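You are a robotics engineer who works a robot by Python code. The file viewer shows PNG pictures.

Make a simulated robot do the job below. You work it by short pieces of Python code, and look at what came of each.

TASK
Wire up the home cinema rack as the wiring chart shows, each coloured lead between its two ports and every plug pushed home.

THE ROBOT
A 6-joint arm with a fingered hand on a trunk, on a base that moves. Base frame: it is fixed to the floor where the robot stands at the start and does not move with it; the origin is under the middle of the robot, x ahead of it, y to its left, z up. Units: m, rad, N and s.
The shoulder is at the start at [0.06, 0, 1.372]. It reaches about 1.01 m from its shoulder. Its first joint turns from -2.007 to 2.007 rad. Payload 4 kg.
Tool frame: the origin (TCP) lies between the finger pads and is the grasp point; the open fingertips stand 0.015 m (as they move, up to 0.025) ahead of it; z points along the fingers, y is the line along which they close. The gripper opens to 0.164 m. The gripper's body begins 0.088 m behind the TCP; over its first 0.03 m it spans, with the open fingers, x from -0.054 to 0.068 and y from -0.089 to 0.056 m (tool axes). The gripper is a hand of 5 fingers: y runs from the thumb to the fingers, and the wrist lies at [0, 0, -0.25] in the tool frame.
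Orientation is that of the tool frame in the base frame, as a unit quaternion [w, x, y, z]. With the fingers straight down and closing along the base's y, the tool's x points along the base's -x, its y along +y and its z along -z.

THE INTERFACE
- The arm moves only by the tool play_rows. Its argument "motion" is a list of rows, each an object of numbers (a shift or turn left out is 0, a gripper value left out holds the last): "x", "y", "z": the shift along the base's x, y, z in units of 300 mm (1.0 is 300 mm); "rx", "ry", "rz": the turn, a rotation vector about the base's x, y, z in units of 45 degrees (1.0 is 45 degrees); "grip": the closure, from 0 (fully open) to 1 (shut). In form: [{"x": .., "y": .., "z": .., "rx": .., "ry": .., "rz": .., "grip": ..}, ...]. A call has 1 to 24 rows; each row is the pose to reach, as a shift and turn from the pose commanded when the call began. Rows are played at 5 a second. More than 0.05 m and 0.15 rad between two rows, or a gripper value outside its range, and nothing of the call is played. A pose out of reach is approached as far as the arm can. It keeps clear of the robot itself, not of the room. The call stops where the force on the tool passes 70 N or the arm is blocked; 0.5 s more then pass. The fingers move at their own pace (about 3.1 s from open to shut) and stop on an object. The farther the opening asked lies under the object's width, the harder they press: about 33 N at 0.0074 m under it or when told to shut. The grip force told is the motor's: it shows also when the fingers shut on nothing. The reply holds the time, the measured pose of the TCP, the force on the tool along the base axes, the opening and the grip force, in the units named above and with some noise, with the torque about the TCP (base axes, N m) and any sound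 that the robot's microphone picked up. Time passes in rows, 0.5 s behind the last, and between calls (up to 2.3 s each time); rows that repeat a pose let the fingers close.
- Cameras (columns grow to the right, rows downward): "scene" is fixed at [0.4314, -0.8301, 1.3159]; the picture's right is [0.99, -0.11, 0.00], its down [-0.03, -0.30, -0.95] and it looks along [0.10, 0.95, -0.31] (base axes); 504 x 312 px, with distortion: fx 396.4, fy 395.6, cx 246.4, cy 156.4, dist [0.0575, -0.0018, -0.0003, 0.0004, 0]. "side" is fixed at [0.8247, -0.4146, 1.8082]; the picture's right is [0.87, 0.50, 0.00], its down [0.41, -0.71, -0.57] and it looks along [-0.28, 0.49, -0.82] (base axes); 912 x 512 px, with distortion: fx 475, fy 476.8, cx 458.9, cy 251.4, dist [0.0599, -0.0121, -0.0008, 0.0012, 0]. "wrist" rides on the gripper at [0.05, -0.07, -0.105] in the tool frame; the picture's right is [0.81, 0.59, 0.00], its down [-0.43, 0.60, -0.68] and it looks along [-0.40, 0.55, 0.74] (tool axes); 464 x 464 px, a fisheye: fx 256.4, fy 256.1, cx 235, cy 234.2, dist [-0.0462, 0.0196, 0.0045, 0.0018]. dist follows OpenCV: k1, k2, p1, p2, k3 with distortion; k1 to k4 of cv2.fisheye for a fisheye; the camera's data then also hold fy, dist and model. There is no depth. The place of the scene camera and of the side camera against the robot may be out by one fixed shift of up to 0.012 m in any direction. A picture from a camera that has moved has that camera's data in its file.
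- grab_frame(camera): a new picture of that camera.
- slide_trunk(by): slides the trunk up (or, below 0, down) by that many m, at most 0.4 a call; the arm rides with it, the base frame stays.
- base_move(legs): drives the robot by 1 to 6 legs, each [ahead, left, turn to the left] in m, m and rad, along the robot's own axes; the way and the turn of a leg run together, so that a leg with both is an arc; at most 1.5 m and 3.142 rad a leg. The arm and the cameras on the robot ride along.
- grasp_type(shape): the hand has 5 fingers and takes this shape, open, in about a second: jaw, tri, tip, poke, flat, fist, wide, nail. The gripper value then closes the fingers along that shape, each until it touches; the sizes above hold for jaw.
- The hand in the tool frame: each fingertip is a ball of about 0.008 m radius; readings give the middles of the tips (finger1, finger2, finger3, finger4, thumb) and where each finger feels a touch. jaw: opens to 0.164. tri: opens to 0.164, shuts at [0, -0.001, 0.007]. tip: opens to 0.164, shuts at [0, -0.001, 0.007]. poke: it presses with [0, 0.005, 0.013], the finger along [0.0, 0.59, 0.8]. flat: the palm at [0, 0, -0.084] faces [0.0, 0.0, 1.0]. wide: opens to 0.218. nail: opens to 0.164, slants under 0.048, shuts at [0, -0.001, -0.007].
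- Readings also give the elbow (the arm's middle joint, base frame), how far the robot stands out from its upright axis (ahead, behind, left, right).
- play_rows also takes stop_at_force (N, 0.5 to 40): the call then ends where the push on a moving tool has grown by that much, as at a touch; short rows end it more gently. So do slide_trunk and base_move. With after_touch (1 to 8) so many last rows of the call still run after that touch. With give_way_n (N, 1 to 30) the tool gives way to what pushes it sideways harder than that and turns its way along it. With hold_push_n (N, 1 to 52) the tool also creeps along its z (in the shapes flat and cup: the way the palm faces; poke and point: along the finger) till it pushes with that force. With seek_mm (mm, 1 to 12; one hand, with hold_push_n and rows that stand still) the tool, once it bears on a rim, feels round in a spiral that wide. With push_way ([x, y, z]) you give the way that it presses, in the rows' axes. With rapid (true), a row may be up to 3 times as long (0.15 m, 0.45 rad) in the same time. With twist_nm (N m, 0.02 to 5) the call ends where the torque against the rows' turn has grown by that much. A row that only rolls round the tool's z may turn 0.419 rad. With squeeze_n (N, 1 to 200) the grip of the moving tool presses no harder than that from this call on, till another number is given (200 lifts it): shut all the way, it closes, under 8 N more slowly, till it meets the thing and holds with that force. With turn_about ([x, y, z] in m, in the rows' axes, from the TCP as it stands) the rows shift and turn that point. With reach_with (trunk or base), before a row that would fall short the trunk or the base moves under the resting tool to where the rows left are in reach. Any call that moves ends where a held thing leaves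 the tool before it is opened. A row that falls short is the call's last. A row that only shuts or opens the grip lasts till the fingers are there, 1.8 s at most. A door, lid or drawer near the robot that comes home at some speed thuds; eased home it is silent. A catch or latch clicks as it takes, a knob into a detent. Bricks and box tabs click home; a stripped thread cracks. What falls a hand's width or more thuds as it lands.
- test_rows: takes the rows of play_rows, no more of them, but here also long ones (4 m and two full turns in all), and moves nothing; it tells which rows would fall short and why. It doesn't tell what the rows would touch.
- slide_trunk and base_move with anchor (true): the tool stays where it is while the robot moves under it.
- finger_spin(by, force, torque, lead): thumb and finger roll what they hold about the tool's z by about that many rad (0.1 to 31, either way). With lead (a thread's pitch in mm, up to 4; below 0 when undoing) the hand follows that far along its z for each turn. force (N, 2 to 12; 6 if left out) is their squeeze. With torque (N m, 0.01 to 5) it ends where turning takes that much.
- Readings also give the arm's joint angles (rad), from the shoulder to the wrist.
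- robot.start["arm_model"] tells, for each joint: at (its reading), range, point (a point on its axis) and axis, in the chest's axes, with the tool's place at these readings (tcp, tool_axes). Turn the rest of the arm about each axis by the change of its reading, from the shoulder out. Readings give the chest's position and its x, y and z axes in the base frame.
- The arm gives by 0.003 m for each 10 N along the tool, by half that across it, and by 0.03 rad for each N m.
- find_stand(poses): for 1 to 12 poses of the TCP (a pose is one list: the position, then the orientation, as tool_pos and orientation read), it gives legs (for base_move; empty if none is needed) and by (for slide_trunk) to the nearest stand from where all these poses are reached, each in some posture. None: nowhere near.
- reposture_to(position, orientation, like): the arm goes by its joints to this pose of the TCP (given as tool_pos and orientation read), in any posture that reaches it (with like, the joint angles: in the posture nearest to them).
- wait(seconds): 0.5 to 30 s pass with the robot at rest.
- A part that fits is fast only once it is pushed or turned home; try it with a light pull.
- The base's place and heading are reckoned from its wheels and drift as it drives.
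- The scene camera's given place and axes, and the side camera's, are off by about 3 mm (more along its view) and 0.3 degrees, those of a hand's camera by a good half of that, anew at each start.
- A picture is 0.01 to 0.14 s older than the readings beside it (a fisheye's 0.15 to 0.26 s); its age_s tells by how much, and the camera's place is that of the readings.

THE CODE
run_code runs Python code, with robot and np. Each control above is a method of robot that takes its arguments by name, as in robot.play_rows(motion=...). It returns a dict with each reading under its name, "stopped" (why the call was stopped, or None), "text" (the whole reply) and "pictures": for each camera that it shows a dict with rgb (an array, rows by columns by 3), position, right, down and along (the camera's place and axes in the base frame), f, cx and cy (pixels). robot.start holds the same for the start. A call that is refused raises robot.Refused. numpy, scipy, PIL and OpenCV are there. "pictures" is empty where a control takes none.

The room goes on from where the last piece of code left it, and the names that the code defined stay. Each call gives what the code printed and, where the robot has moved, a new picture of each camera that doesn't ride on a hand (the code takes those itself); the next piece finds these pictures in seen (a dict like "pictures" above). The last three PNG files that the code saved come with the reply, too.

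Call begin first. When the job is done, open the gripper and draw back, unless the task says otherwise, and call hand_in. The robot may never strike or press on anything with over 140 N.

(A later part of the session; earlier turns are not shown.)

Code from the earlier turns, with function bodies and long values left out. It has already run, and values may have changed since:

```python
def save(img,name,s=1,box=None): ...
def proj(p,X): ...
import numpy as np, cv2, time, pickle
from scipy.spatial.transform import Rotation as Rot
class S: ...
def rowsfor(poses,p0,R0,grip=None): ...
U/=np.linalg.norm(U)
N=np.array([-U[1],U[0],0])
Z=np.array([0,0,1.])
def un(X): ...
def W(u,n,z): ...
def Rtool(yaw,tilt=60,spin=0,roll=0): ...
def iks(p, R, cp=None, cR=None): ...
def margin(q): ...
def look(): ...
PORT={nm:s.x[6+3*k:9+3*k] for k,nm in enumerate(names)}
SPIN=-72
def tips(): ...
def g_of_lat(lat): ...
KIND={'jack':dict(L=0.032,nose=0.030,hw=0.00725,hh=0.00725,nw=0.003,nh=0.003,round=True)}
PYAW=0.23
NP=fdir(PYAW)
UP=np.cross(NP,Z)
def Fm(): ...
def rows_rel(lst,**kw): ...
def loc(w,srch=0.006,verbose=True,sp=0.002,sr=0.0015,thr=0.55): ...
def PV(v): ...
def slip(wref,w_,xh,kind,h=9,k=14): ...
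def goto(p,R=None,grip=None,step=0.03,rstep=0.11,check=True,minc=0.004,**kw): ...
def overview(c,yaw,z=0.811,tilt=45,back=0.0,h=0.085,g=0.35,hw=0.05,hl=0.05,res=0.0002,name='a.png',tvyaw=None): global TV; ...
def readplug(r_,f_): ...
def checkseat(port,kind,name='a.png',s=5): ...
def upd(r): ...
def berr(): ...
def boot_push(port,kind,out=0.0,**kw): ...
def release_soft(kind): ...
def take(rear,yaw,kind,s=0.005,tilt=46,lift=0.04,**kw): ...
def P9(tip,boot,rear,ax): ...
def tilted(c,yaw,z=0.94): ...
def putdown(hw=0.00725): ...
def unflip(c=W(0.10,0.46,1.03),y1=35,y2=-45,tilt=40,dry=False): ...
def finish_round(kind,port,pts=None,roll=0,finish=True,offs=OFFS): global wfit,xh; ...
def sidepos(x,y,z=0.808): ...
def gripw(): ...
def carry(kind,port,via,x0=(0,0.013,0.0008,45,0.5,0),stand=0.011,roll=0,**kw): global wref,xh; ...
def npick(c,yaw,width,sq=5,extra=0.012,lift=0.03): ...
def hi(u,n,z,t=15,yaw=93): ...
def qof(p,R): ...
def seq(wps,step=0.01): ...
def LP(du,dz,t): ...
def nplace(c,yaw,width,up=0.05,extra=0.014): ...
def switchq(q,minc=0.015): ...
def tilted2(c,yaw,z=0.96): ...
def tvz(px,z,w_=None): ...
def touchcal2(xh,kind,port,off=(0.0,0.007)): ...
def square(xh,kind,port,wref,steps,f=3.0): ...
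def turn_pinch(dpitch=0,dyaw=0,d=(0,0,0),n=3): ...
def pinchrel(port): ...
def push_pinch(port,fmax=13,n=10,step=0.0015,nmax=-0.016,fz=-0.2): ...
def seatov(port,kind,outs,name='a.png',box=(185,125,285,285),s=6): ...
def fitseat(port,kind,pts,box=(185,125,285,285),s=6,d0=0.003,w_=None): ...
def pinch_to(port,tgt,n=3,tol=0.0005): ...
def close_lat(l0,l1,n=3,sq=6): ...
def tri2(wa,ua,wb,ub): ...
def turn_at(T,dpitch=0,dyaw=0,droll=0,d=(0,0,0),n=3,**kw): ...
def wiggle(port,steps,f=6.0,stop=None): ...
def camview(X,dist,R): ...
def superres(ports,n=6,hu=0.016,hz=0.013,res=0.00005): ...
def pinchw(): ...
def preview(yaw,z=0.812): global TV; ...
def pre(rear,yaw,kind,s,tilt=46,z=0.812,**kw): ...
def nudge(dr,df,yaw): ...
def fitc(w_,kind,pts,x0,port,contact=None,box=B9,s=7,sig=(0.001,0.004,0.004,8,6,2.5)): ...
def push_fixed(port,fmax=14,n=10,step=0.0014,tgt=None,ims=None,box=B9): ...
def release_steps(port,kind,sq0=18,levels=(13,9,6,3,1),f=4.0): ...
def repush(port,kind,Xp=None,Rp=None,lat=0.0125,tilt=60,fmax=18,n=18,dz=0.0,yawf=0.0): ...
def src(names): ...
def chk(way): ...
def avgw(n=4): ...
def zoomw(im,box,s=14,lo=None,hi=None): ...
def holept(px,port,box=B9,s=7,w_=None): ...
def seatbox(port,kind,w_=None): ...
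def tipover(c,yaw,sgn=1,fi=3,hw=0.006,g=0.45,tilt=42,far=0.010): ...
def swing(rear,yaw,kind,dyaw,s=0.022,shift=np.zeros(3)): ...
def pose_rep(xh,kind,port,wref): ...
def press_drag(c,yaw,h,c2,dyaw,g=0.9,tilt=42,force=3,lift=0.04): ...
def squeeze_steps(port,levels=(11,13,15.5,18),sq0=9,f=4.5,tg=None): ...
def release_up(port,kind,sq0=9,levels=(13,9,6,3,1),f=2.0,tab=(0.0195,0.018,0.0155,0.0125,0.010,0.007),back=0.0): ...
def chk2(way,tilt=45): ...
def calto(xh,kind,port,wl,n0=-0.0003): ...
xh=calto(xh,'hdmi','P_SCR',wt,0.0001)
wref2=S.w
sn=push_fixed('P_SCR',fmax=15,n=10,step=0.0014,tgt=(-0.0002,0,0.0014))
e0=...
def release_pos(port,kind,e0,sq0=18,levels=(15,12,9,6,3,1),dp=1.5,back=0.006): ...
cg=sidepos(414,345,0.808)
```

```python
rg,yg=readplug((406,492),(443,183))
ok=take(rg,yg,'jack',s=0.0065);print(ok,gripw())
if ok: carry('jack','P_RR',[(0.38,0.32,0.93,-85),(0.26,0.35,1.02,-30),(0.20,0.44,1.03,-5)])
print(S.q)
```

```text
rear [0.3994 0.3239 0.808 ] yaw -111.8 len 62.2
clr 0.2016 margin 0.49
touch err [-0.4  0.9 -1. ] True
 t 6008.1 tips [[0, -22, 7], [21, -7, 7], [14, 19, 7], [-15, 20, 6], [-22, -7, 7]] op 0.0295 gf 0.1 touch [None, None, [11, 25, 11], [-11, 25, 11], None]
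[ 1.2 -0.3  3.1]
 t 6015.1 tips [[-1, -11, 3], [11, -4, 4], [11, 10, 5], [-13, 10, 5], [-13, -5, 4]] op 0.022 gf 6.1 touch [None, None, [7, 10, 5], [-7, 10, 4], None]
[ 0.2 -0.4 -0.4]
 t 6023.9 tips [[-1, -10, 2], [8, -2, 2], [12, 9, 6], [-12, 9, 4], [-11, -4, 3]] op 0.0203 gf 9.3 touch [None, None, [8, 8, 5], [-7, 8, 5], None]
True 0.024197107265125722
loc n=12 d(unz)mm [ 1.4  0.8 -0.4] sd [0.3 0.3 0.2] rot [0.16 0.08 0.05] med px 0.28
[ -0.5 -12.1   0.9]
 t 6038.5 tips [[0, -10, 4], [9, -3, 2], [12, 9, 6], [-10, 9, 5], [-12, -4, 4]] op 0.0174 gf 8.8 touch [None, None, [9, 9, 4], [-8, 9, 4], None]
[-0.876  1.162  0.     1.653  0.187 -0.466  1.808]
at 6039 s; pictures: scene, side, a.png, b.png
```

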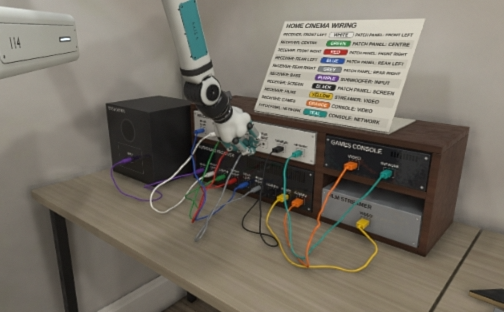

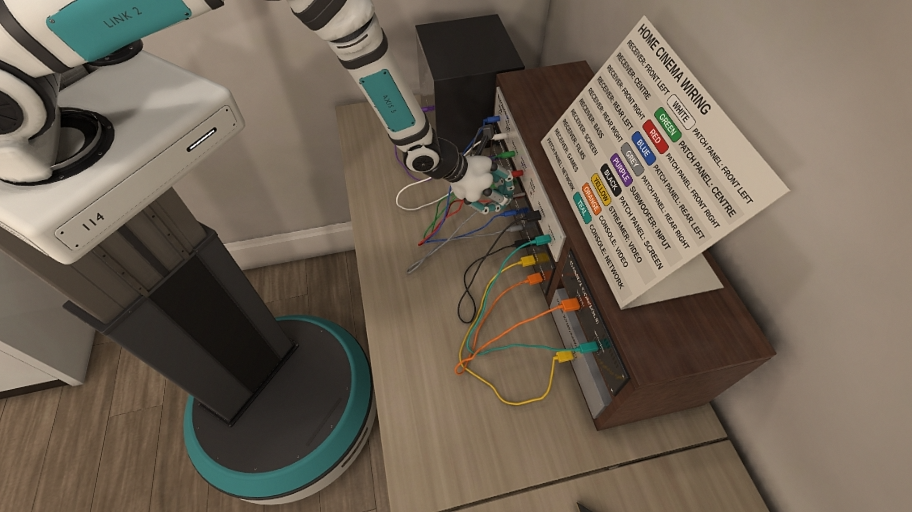

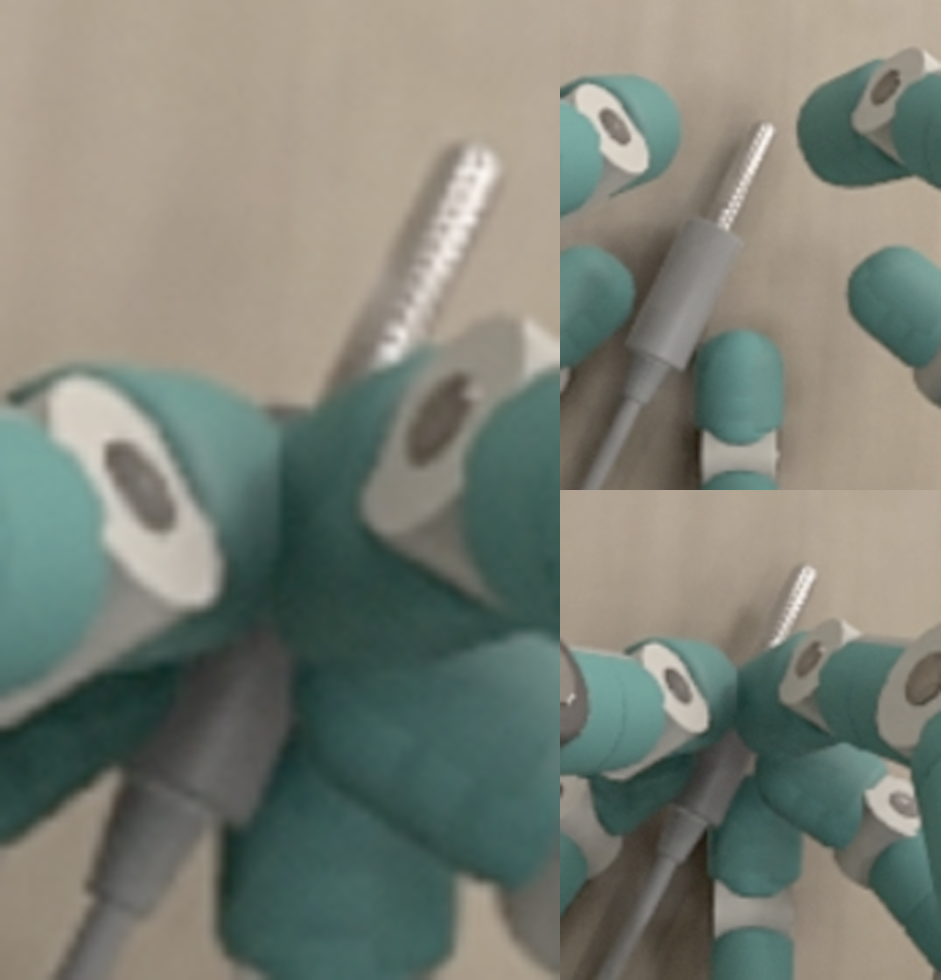

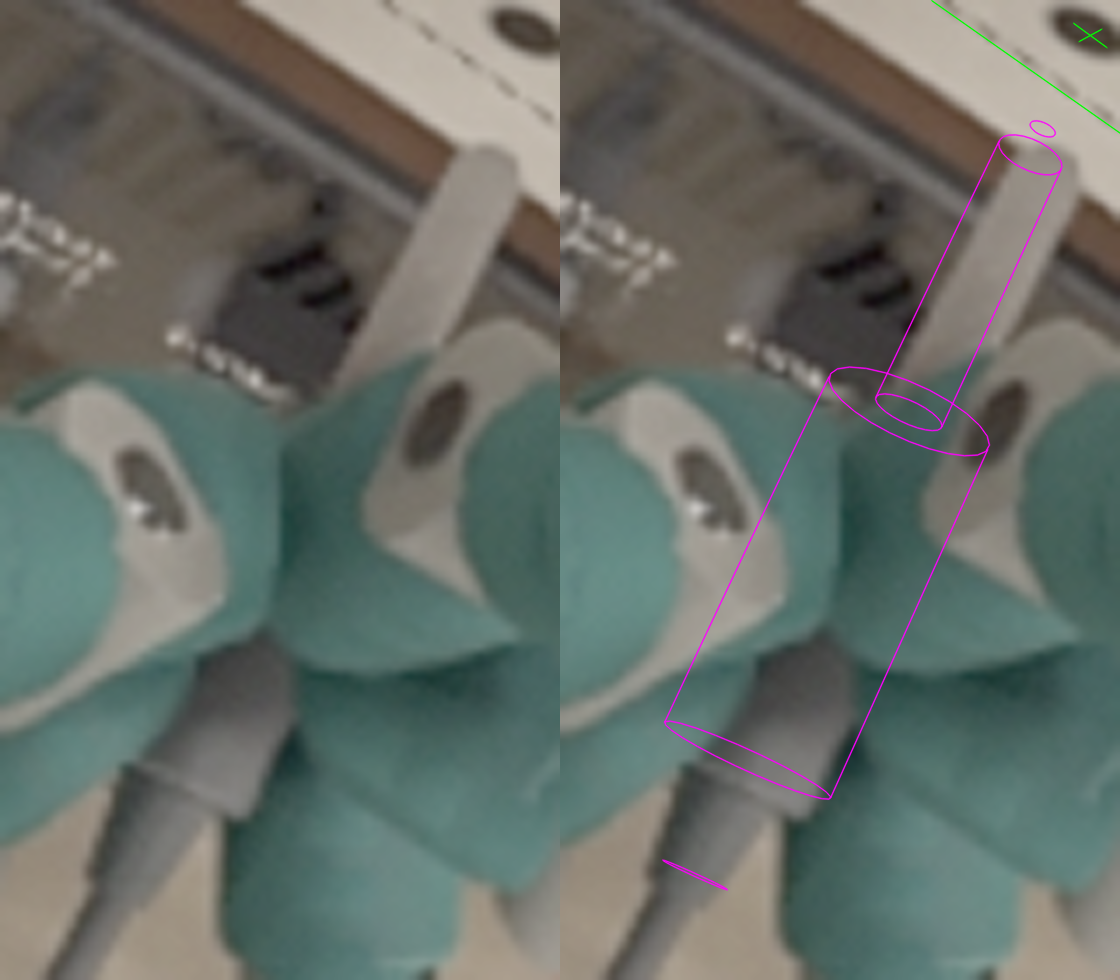

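```python
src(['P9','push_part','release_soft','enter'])
d=finish_round('jack','P_RR',P9((497,148),(118,895),(183,790),(392,338)),finish=False);print(d)
```

```text
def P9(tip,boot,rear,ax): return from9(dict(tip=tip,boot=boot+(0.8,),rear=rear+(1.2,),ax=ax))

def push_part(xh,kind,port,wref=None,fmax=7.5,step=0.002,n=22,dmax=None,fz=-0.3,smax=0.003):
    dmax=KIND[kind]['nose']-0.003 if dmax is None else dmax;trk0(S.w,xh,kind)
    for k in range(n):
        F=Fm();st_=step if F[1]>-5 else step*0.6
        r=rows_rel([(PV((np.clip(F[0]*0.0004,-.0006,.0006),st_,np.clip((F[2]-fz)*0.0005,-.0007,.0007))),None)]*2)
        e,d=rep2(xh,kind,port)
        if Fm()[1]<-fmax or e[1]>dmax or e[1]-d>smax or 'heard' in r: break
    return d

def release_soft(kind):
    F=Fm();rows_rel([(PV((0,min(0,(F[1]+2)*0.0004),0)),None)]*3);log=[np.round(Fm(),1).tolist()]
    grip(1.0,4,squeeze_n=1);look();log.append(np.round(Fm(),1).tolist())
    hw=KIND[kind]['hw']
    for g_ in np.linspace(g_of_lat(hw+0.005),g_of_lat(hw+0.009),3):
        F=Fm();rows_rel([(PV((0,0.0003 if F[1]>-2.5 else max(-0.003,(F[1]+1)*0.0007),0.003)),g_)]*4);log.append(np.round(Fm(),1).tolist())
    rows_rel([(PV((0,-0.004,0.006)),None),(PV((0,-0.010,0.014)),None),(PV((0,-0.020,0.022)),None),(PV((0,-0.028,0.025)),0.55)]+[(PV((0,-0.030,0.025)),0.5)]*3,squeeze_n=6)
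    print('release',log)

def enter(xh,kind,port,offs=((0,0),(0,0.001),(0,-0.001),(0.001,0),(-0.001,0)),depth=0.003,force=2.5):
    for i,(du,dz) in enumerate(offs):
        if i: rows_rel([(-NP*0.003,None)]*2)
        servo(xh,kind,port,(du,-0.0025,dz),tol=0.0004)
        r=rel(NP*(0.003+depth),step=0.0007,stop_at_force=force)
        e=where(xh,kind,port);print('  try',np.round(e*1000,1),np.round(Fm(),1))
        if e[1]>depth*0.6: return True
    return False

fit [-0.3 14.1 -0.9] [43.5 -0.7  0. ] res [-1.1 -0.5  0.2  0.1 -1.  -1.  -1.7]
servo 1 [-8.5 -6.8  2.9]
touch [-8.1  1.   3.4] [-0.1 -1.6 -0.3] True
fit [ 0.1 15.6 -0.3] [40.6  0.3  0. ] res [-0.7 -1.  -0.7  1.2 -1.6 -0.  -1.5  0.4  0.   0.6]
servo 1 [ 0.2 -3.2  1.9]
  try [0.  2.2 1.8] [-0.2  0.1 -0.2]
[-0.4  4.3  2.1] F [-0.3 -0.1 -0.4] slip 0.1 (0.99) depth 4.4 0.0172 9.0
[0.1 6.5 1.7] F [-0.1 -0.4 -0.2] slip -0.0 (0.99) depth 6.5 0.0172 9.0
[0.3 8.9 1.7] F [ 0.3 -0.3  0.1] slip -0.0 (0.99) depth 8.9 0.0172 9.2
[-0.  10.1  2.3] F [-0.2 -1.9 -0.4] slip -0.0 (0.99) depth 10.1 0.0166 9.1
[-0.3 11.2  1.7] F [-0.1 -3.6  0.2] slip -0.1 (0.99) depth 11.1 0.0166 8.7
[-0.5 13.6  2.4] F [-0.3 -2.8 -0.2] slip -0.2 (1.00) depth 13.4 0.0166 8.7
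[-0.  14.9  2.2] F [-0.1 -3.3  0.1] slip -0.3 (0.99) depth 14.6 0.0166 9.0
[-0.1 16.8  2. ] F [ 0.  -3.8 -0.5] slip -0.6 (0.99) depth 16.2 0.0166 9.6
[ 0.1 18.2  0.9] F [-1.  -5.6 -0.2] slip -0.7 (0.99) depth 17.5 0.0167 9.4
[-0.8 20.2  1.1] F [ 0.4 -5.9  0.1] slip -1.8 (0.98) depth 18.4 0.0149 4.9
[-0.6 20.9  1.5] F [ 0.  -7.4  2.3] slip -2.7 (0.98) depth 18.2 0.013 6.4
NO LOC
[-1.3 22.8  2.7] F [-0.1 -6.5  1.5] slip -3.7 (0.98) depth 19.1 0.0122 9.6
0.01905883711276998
at 6079 s; pictures: scene, side, c.png
```

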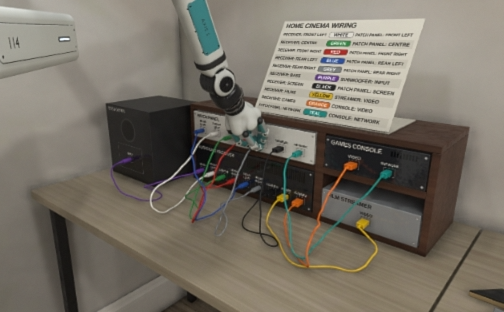

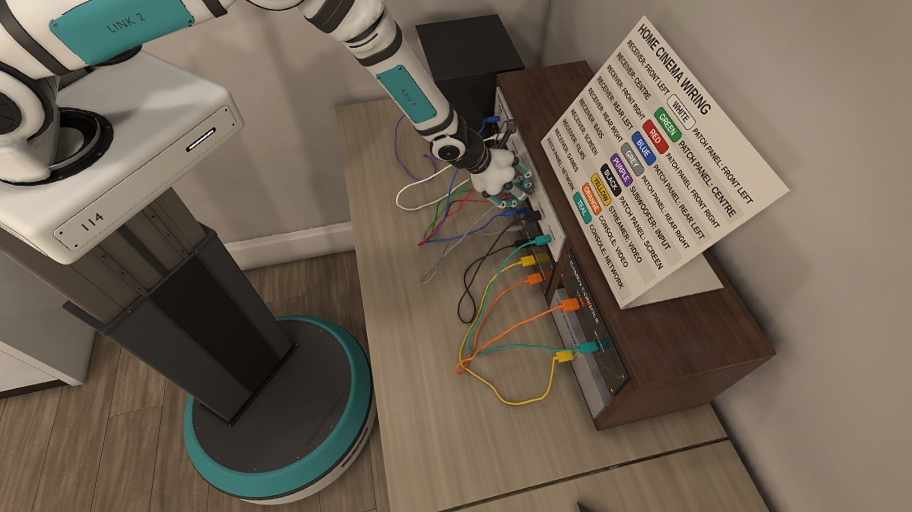

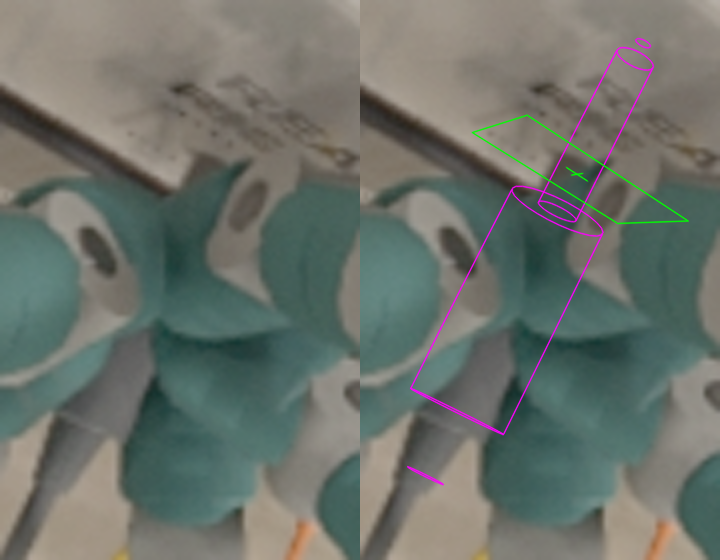

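```python
release_soft('jack');checkseat('P_RR','jack',name='b.png',s=4);boot_push('P_RR','jack',out=KIND['jack']['nose']+0.003-d)
```

```text
release [[-0.5, -4.4, -0.0], [-0.1, -3.2, 2.2], [-0.1, -0.5, 0.5], [-0.1, -6.8, -2.0], [0.2, -8.3, -3.0]]
[ -0.4 -14.3   1. ] [-0.2 -4.3 -0.4]
[ -1.8 -13.7   1.5] [ 0.7 -7.   0.7]
[ -1.8 -12.8   2. ] [ 1.  -9.3  0.2]
[ -2.  -11.5   2.1] [  0.8 -12.6   0.8]
[-1.1 -7.9  3.1] [-0.3 -8.9  0.4]
[-1.2 -6.4  2.9] [-0.6 -9.1  0.1]
[-1.3 -4.9  3.6] [-0.3 -9.1 -0.8]
[-1.5 -3.9  3.7] [  0.6 -11.   -1.3]
SOUND heard snap
[-1.6 -1.3  3.8] [-0.  -9.1  0.1]
[-1.5 -0.7  3.9] [  0.1 -11.2  -1. ]
[-1.5 -0.1  3.5] [  0.2 -13.8   0.5]
 t 6116.1 tips [[3, -8, 12], [6, 2, 10], [6, 11, 6], [-11, 8, 6], [-5, -1, 8]] op 0.0003 gf 11.9 touch [None, None, None, [-7, 9, 12], None]
snap True
at 6121 s; pictures: scene, side, b.png, a.png
```

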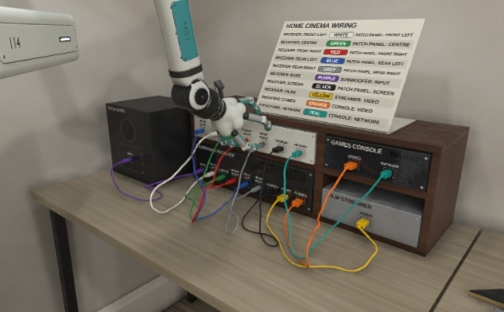

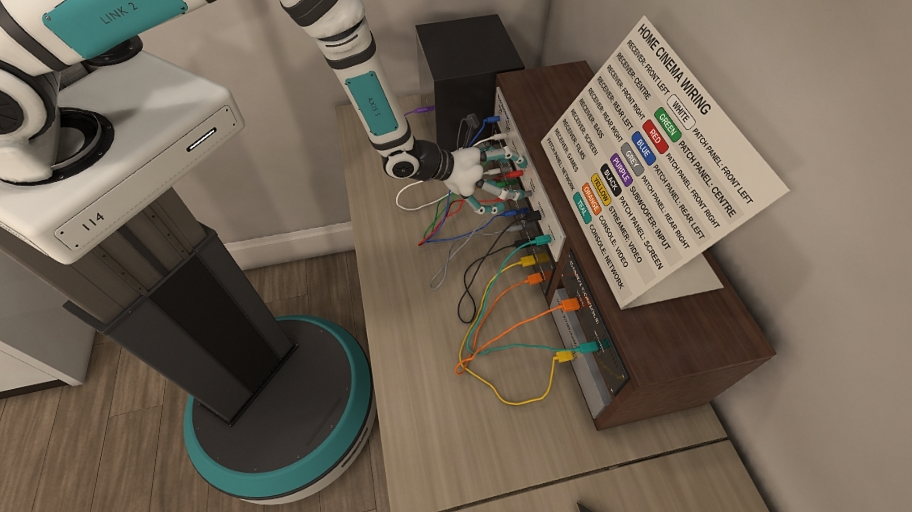

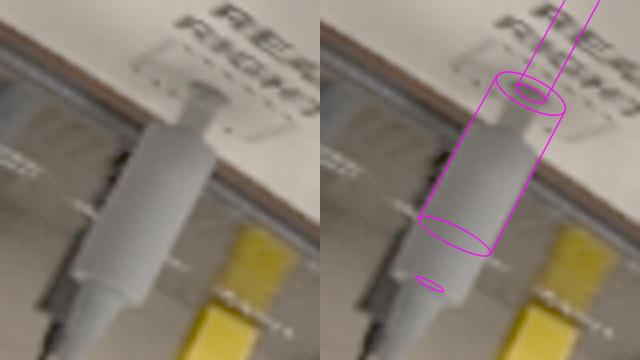

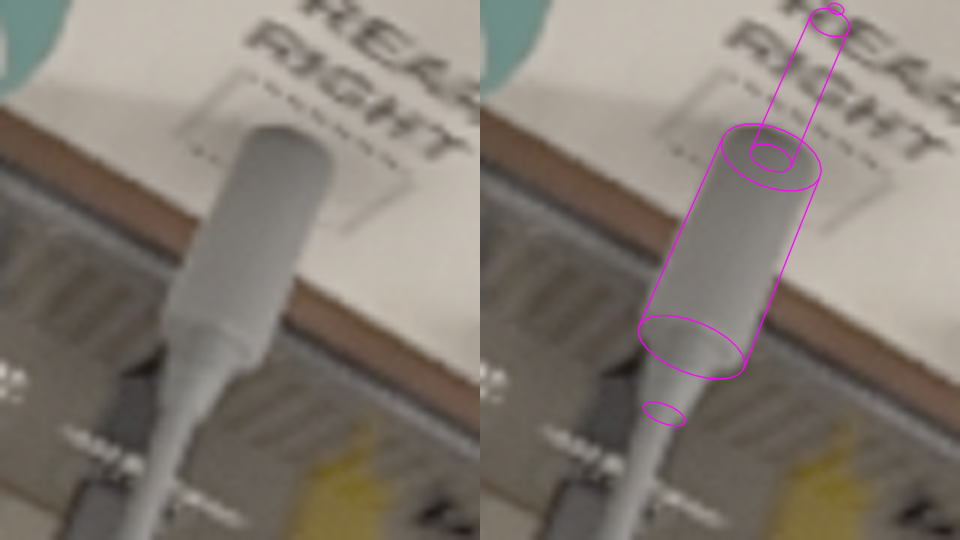

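```python
KD=dict(P_RL='jack',P_FL='jack',P_C='jack',P_FR='jack',P_RR='jack',P_SCR='hdmi',P_NET='rj',C_VID='hdmi',C_NET='rj',R_BASS='jack',R_FL='jack',R_C='jack',R_FR='jack',R_RL='jack',R_RR='jack',R_SCR='hdmi',R_FILM='hdmi',R_GAME='hdmi',S_VID='hdmi',SUB='jack')
print({k:np.round(un(v),3).tolist() for k,v in PORT.items()})
goto(S.p-N*0.02+Z*0.015)
VW=[]
for u in (-0.07,-0.02,0.03,0.08,0.13,0.18,0.23,0.28,0.33,0.39,0.47,0.53,0.59):
    try: goto(W(u+0.02,0.545,1.06),Rtool(-4 if u>0.4 else 0,45,SPIN),step=0.02)
    except RuntimeError as e: print(u,e);continue
    for i in range(2):
        wl=loc(look(),verbose=False)
        if wl is not None: VW.append(wl)
    print(u,len(VW),np.round(un(S.w['position']),3),np.round(Fm(),1))
```

```text
{'C_NET': [0.575, 0.642, 0.992], 'C_VID': [0.485, 0.642, 0.992], 'P_C': [0.066, 0.64, 0.992], 'P_FL': [0.001, 0.64, 0.992], 'P_FR': [0.131, 0.64, 0.992], 'P_NET': [0.325, 0.641, 0.992], 'P_RL': [-0.064, 0.64, 0.992], 'P_RR': [0.196, 0.64, 0.993], 'P_SCR': [0.26, 0.64, 0.992], 'R_BASS': [-0.073, 0.641, 0.846], 'R_C': [0.029, 0.641, 0.847], 'R_FILM': [0.282, 0.641, 0.846], 'R_FL': [-0.022, 0.641, 0.846], 'R_FR': [0.079, 0.641, 0.847], 'R_GAME': [0.333, 0.641, 0.847], 'R_RL': [0.13, 0.641, 0.846], 'R_RR': [0.181, 0.641, 0.846], 'R_SCR': [0.231, 0.641, 0.847], 'S_VID': [0.53, 0.642, 0.847], 'SUB': [-0.279, 0.49, 0.876]}
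-0.07 2 [-0.1    0.522  1.18 ] [-0.4  0.1  0.1]
-0.02 4 [-0.05   0.52   1.182] [ 0.1  0.4 -0.4]
0.03 6 [0.002 0.52  1.181] [ 0.  -0.3 -0.4]
0.08 8 [0.05  0.523 1.186] [-0.3  0.1 -0.2]
0.13 10 [0.101 0.52  1.182] [-0.1  0.4  0.1]
0.18 12 [0.15  0.519 1.185] [-0.3 -0.1 -0.2]
0.23 14 [0.2   0.521 1.181] [-0.2 -0.1 -0.2]
0.28 16 [0.249 0.516 1.183] [ 0.3 -0.  -0.3]
0.33 18 [0.301 0.522 1.183] [-0.5 -0.1 -0.4]
0.39 20 [0.359 0.518 1.181] [-0.1  0.4 -0. ]
0.47 22 [0.438 0.525 1.184] [-0.   0.2 -0.1]
0.53 24 [0.498 0.523 1.181] [0.1 0.3 0. ]
0.59 26 [0.56  0.522 1.183] [0.3 0.4 0.1]
at 6151 s; pictures: scene, side
```

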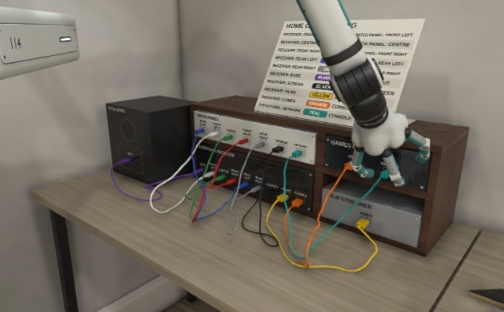

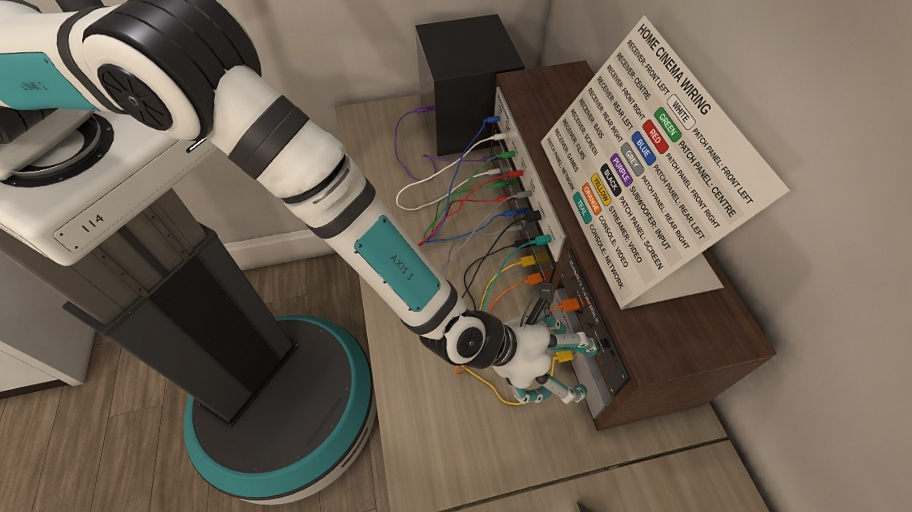

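```python
def seatimg(port,views_,res=0.00015,off=0.03,nv=2):
    k=KIND[KD[port]];P=PORT[port];zt=k['hh'] if not k['round'] else 0.0
    vs=sorted(views_,key=lambda w_:abs((w_['position']-P)@UP+off))[:nv]
    a=np.arange(-0.02,0.02,res);b=np.arange(0.014,-0.052,-res);aa,bb=np.meshgrid(a,b);X=P+aa[...,None]*UP+bb[...,None]*NP+Z*zt;acc=[]
    for w_ in vs:
        uv=proj(w_,X.reshape(-1,3)).reshape(aa.shape+(2,)).astype(np.float32);acc.append(cv2.remap(w_['rgb'],uv[...,0],uv[...,1],cv2.INTER_CUBIC).astype(np.float32))
    im=np.mean(acc,0);im=(255*np.clip(im/np.percentile(im,99.5),0,1)**0.7).astype(np.uint8).copy()
    for n_ in (0,-k['L']):
        y=int((0.014-n_)/res);cv2.line(im,(0,y),(45,y),(0,255,255),1);cv2.line(im,(im.shape[1]-45,y),(im.shape[1],y),(0,255,255),1)
    cv2.putText(im,port,(3,14),cv2.FONT_HERSHEY_SIMPLEX,0.5,(255,255,0),1);return im
up=['P_RL','P_FL','P_C','P_FR','P_RR','P_SCR','P_NET','C_VID','C_NET','C_NET']
lo=['R_BASS','R_FL','R_C','R_FR','R_RL','R_RR','R_SCR','R_FILM','R_GAME','S_VID']
save(np.vstack([np.hstack([seatimg(p_,VW) for p_ in up[i:i+5]]) for i in (0,5)]),'a.png')
save(np.vstack([np.hstack([seatimg(p_,VW,off=0.04) for p_ in lo[i:i+5]]) for i in (0,5)]),'b.png')
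```

```text
at 6151 s; pictures: a.png, b.png
```

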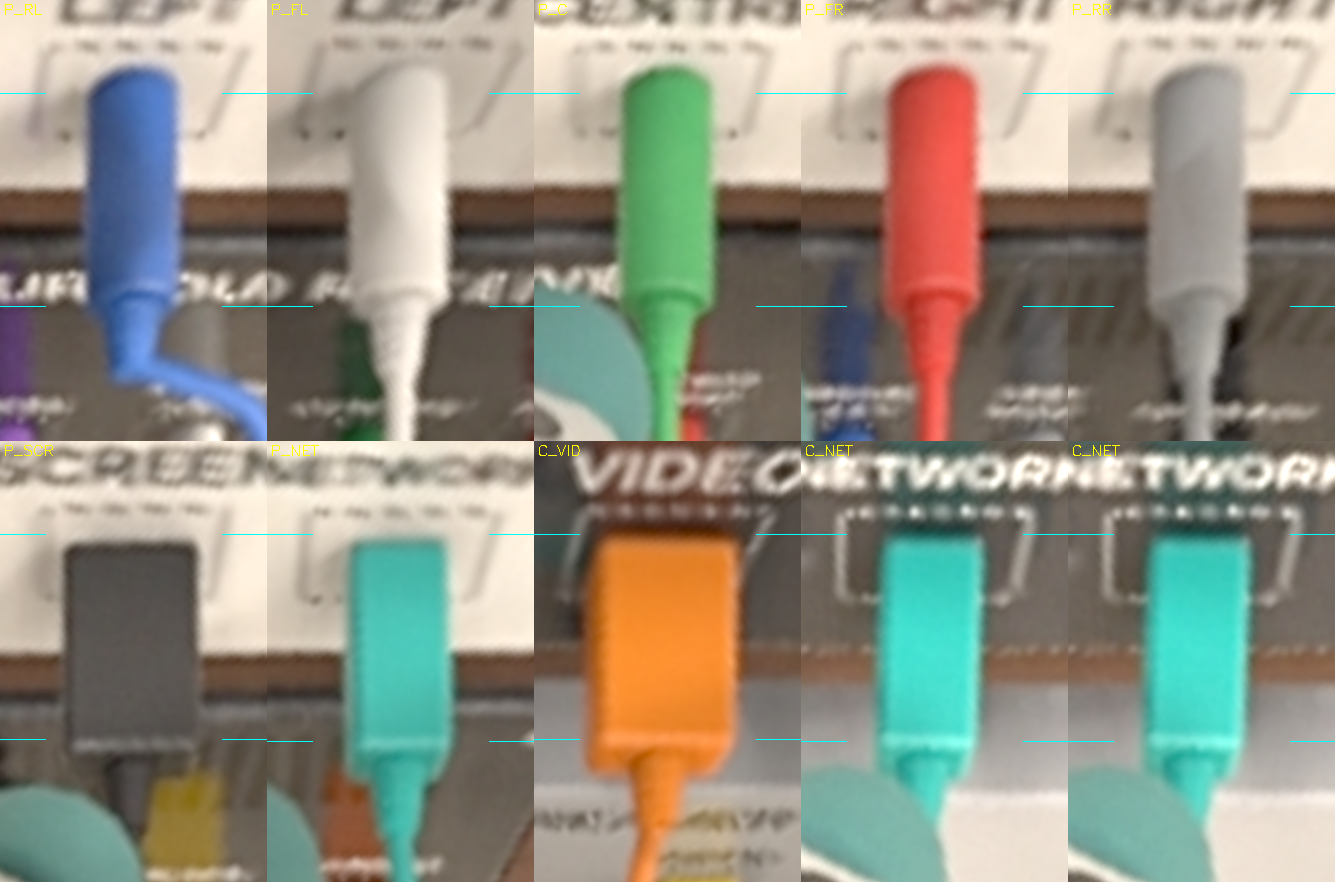

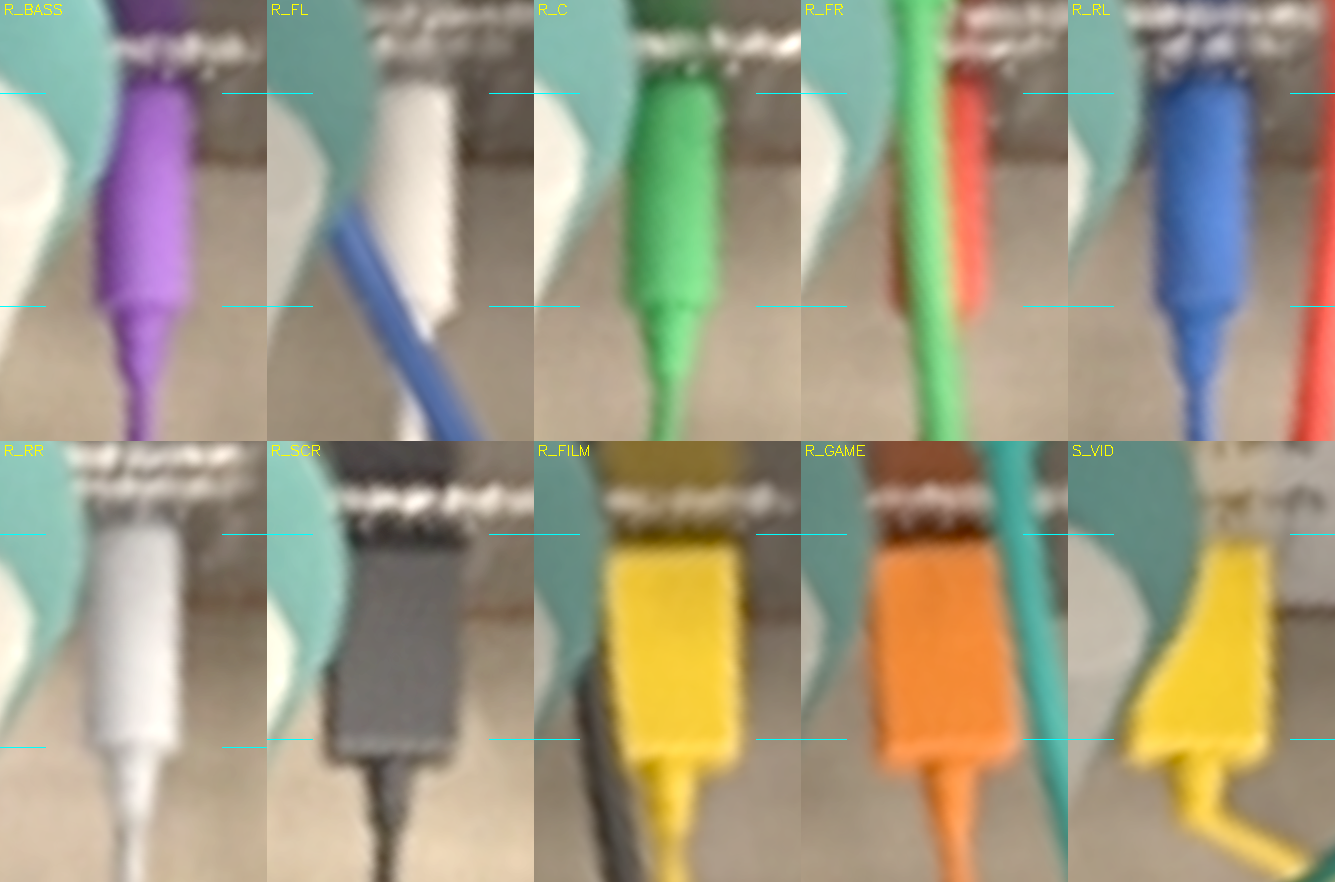

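```python
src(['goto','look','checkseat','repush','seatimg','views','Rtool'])
print(PV)
r=robot.wait(seconds=0.5)
print(r['text'])
```

```text
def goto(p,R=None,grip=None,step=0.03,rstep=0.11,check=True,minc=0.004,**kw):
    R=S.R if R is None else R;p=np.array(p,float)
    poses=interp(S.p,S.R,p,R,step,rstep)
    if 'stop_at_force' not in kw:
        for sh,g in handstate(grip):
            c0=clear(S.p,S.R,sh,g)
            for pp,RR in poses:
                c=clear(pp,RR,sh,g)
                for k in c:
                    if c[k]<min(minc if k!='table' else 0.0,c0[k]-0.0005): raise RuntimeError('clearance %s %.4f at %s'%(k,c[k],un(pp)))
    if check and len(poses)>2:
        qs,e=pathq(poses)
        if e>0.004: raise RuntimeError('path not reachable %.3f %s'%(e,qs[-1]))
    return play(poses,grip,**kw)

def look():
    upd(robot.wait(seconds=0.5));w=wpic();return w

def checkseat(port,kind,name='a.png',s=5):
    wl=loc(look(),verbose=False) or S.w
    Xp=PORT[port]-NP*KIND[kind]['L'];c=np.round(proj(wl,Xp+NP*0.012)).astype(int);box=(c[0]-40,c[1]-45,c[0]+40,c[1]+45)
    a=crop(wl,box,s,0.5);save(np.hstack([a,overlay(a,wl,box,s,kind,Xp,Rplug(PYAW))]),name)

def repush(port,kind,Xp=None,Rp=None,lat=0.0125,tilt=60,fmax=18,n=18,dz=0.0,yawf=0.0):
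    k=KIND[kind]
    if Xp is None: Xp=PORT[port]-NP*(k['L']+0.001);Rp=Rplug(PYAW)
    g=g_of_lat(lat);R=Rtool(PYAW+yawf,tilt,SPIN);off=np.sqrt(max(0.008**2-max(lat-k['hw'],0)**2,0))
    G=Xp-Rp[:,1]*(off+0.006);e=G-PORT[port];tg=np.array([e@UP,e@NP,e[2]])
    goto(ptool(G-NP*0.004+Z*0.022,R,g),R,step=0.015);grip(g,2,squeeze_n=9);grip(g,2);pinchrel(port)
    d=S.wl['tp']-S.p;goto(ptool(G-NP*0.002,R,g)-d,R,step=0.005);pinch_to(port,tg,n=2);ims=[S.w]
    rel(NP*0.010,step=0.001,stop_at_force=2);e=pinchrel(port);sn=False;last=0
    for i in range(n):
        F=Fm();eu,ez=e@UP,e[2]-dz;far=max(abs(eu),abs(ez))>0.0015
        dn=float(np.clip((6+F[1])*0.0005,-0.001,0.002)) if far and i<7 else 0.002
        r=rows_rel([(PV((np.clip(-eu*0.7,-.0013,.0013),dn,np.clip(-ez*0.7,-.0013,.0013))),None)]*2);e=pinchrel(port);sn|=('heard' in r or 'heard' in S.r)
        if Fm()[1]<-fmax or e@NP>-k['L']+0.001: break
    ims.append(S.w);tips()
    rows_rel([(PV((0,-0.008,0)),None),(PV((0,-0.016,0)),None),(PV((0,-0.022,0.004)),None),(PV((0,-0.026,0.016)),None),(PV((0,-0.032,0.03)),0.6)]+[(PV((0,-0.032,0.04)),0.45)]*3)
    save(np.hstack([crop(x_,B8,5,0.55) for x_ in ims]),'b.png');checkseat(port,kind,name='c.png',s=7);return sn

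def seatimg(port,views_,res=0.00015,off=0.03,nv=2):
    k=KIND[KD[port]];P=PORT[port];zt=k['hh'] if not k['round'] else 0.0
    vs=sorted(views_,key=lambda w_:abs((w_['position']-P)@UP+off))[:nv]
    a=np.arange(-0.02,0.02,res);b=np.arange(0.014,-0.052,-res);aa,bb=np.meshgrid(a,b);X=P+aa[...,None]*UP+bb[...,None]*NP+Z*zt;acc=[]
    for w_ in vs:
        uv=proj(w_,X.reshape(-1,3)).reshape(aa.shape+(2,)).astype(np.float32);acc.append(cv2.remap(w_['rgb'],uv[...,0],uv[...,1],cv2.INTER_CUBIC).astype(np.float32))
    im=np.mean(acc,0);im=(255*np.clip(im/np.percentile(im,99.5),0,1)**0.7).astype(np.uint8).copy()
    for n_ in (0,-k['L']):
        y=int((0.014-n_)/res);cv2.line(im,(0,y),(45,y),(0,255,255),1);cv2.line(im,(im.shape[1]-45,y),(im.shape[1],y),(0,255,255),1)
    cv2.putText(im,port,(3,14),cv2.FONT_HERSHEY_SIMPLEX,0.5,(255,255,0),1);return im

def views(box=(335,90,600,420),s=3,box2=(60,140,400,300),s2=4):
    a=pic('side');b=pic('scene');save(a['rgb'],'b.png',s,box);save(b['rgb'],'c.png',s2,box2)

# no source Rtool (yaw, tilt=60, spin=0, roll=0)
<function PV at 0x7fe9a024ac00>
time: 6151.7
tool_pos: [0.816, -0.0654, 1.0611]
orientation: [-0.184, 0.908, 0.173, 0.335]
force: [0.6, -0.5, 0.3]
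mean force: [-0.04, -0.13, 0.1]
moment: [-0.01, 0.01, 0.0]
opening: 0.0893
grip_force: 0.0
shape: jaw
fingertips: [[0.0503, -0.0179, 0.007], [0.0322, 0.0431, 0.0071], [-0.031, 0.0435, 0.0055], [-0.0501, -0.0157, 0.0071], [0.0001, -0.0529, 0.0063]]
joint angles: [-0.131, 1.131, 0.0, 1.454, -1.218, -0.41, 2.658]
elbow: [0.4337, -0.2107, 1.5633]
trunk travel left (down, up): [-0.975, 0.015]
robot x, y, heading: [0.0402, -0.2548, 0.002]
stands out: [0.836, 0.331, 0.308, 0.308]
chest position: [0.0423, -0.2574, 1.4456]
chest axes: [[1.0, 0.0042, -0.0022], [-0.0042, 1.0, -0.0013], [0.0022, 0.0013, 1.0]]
at 6152 s; pictures: scene, side
```

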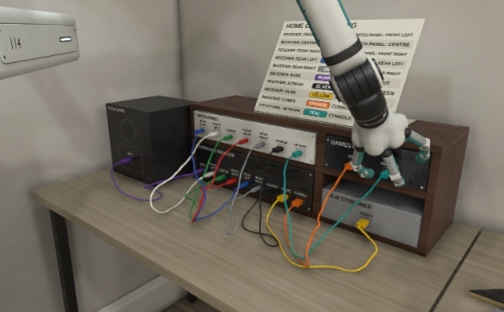

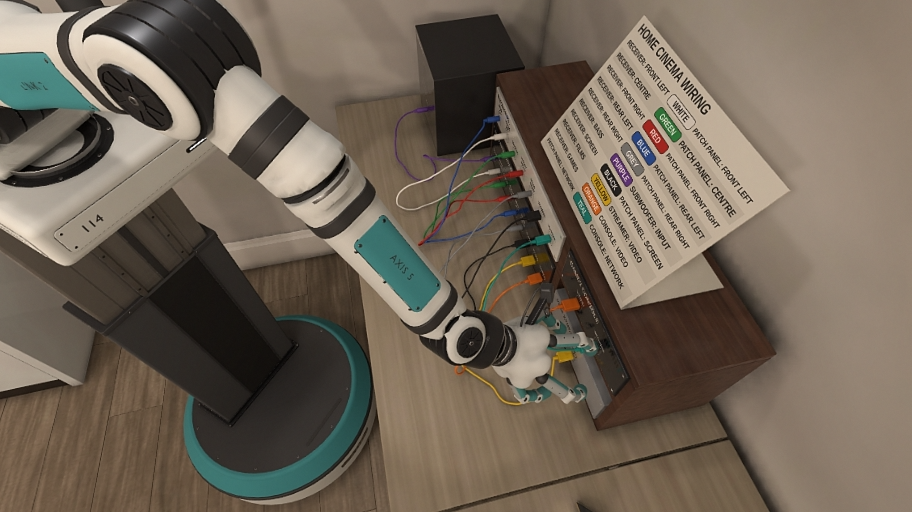

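```python
for k,v in PORT.items(): print(k,np.round(un(v),4),KD.get(k))
print(KIND)
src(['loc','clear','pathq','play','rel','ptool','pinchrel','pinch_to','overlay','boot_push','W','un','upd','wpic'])
print(PYAW,SPIN,UP,NP,U,N)
```

```text
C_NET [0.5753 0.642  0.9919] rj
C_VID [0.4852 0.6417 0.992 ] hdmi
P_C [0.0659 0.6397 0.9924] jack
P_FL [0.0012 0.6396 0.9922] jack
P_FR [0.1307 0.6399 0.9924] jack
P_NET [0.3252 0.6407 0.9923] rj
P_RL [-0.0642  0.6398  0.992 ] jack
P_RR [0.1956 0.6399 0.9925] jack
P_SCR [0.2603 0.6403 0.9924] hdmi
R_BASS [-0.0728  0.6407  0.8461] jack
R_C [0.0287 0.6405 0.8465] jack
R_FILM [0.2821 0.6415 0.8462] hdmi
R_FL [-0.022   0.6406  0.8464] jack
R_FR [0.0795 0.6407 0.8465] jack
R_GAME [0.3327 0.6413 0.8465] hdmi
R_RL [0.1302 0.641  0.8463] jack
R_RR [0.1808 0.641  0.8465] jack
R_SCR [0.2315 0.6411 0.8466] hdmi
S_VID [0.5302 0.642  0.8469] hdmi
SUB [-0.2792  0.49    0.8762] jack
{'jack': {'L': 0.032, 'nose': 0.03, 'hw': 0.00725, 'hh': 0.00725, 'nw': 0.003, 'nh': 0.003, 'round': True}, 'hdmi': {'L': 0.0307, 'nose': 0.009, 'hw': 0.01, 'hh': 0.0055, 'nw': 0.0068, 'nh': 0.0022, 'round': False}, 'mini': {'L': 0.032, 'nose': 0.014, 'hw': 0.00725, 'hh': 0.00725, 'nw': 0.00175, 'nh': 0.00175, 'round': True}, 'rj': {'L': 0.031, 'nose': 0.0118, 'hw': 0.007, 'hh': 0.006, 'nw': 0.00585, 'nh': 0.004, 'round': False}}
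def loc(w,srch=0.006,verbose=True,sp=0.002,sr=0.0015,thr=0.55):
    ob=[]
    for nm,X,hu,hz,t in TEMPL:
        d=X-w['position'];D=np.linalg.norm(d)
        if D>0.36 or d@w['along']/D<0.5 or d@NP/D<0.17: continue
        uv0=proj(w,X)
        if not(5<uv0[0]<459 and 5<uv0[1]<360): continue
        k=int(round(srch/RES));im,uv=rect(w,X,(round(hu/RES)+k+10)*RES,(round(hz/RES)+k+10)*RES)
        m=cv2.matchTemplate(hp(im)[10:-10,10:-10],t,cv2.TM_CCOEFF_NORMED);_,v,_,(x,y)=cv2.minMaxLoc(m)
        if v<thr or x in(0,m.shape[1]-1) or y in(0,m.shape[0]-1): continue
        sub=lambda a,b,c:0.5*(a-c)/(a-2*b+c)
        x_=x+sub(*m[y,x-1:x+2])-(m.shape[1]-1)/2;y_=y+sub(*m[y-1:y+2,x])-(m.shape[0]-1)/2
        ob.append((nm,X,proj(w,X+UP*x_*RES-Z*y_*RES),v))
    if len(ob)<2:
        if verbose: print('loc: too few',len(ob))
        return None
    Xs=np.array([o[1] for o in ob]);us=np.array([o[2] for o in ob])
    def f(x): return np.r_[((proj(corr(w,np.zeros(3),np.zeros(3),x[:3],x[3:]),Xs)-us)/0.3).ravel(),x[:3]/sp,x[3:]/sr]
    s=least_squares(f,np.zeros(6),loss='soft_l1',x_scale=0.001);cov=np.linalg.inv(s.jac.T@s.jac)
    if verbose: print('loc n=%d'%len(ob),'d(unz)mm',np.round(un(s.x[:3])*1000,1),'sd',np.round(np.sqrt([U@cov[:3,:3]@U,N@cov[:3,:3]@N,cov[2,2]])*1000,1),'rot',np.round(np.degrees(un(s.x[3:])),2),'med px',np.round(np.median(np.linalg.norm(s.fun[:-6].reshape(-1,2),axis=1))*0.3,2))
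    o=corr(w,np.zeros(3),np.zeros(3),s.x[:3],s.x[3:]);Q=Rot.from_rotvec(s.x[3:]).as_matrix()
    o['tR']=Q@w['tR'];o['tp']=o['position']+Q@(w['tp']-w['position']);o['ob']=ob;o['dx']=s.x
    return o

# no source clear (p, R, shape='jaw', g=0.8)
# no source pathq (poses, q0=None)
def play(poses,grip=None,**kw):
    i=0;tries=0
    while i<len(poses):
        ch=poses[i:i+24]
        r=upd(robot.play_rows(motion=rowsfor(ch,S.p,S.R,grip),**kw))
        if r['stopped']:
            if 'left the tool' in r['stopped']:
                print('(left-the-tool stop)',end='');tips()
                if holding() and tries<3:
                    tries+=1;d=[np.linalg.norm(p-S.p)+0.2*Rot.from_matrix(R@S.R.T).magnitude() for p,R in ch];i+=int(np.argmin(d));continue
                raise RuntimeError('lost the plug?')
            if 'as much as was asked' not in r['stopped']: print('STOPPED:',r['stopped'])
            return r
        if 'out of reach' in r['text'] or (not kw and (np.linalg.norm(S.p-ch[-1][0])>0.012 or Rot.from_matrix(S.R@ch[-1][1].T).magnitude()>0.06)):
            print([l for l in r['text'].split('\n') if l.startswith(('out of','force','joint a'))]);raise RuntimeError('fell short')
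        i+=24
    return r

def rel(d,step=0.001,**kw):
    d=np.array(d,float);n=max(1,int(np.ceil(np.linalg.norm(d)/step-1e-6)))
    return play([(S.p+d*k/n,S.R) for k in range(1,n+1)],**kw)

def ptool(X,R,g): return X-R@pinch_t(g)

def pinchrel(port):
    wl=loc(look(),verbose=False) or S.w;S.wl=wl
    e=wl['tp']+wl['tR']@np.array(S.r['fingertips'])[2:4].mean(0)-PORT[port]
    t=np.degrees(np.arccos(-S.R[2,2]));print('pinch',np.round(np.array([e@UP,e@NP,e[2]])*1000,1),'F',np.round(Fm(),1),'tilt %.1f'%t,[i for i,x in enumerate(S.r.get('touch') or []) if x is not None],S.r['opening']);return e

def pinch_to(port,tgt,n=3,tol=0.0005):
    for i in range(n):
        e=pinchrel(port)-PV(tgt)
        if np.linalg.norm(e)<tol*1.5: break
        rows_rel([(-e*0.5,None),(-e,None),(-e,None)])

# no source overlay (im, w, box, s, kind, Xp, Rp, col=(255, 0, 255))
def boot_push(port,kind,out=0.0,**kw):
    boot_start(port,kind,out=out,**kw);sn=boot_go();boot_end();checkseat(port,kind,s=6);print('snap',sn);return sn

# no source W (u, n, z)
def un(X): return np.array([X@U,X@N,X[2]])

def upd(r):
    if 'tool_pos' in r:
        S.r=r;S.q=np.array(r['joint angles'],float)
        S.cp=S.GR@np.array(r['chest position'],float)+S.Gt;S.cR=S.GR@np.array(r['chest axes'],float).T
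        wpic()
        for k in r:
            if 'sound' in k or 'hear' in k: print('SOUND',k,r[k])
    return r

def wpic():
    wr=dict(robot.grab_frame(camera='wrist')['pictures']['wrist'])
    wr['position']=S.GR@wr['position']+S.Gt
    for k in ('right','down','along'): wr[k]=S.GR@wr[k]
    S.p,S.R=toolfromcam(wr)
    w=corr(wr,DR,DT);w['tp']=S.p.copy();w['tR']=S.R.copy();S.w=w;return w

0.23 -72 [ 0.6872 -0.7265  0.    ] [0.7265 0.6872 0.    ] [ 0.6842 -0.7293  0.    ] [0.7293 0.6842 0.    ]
at 6152 s; pictures: none, as the robot has not moved
```

```python
print(un(S.p))
goto(W(0.60,0.47,1.10),S.R)
goto(W(0.58,0.36,1.15),S.R)
def avgpic(c,n=6):
    ps=[robot.grab_frame(camera=c)['pictures'][c] for _ in range(n)]
    o=dict(ps[-1]);o['rgb']=np.mean([p['rgb'].astype(np.float32) for p in ps],0).astype(np.uint8);return o
a=avgpic('side');b=avgpic('scene')
save(a['rgb'],'a.png',5,(380,80,600,280));save(a['rgb'],'b.png',5,(440,200,640,420));save(b['rgb'],'c.png',4,(90,100,430,290))
print(S.q)
```

```text
[0.6114 0.5439 1.06  ]
[ 0.063  0.675  0.     2.124 -1.089 -0.576  2.318]
at 6154 s; pictures: scene, side, a.png, b.png, c.png
```

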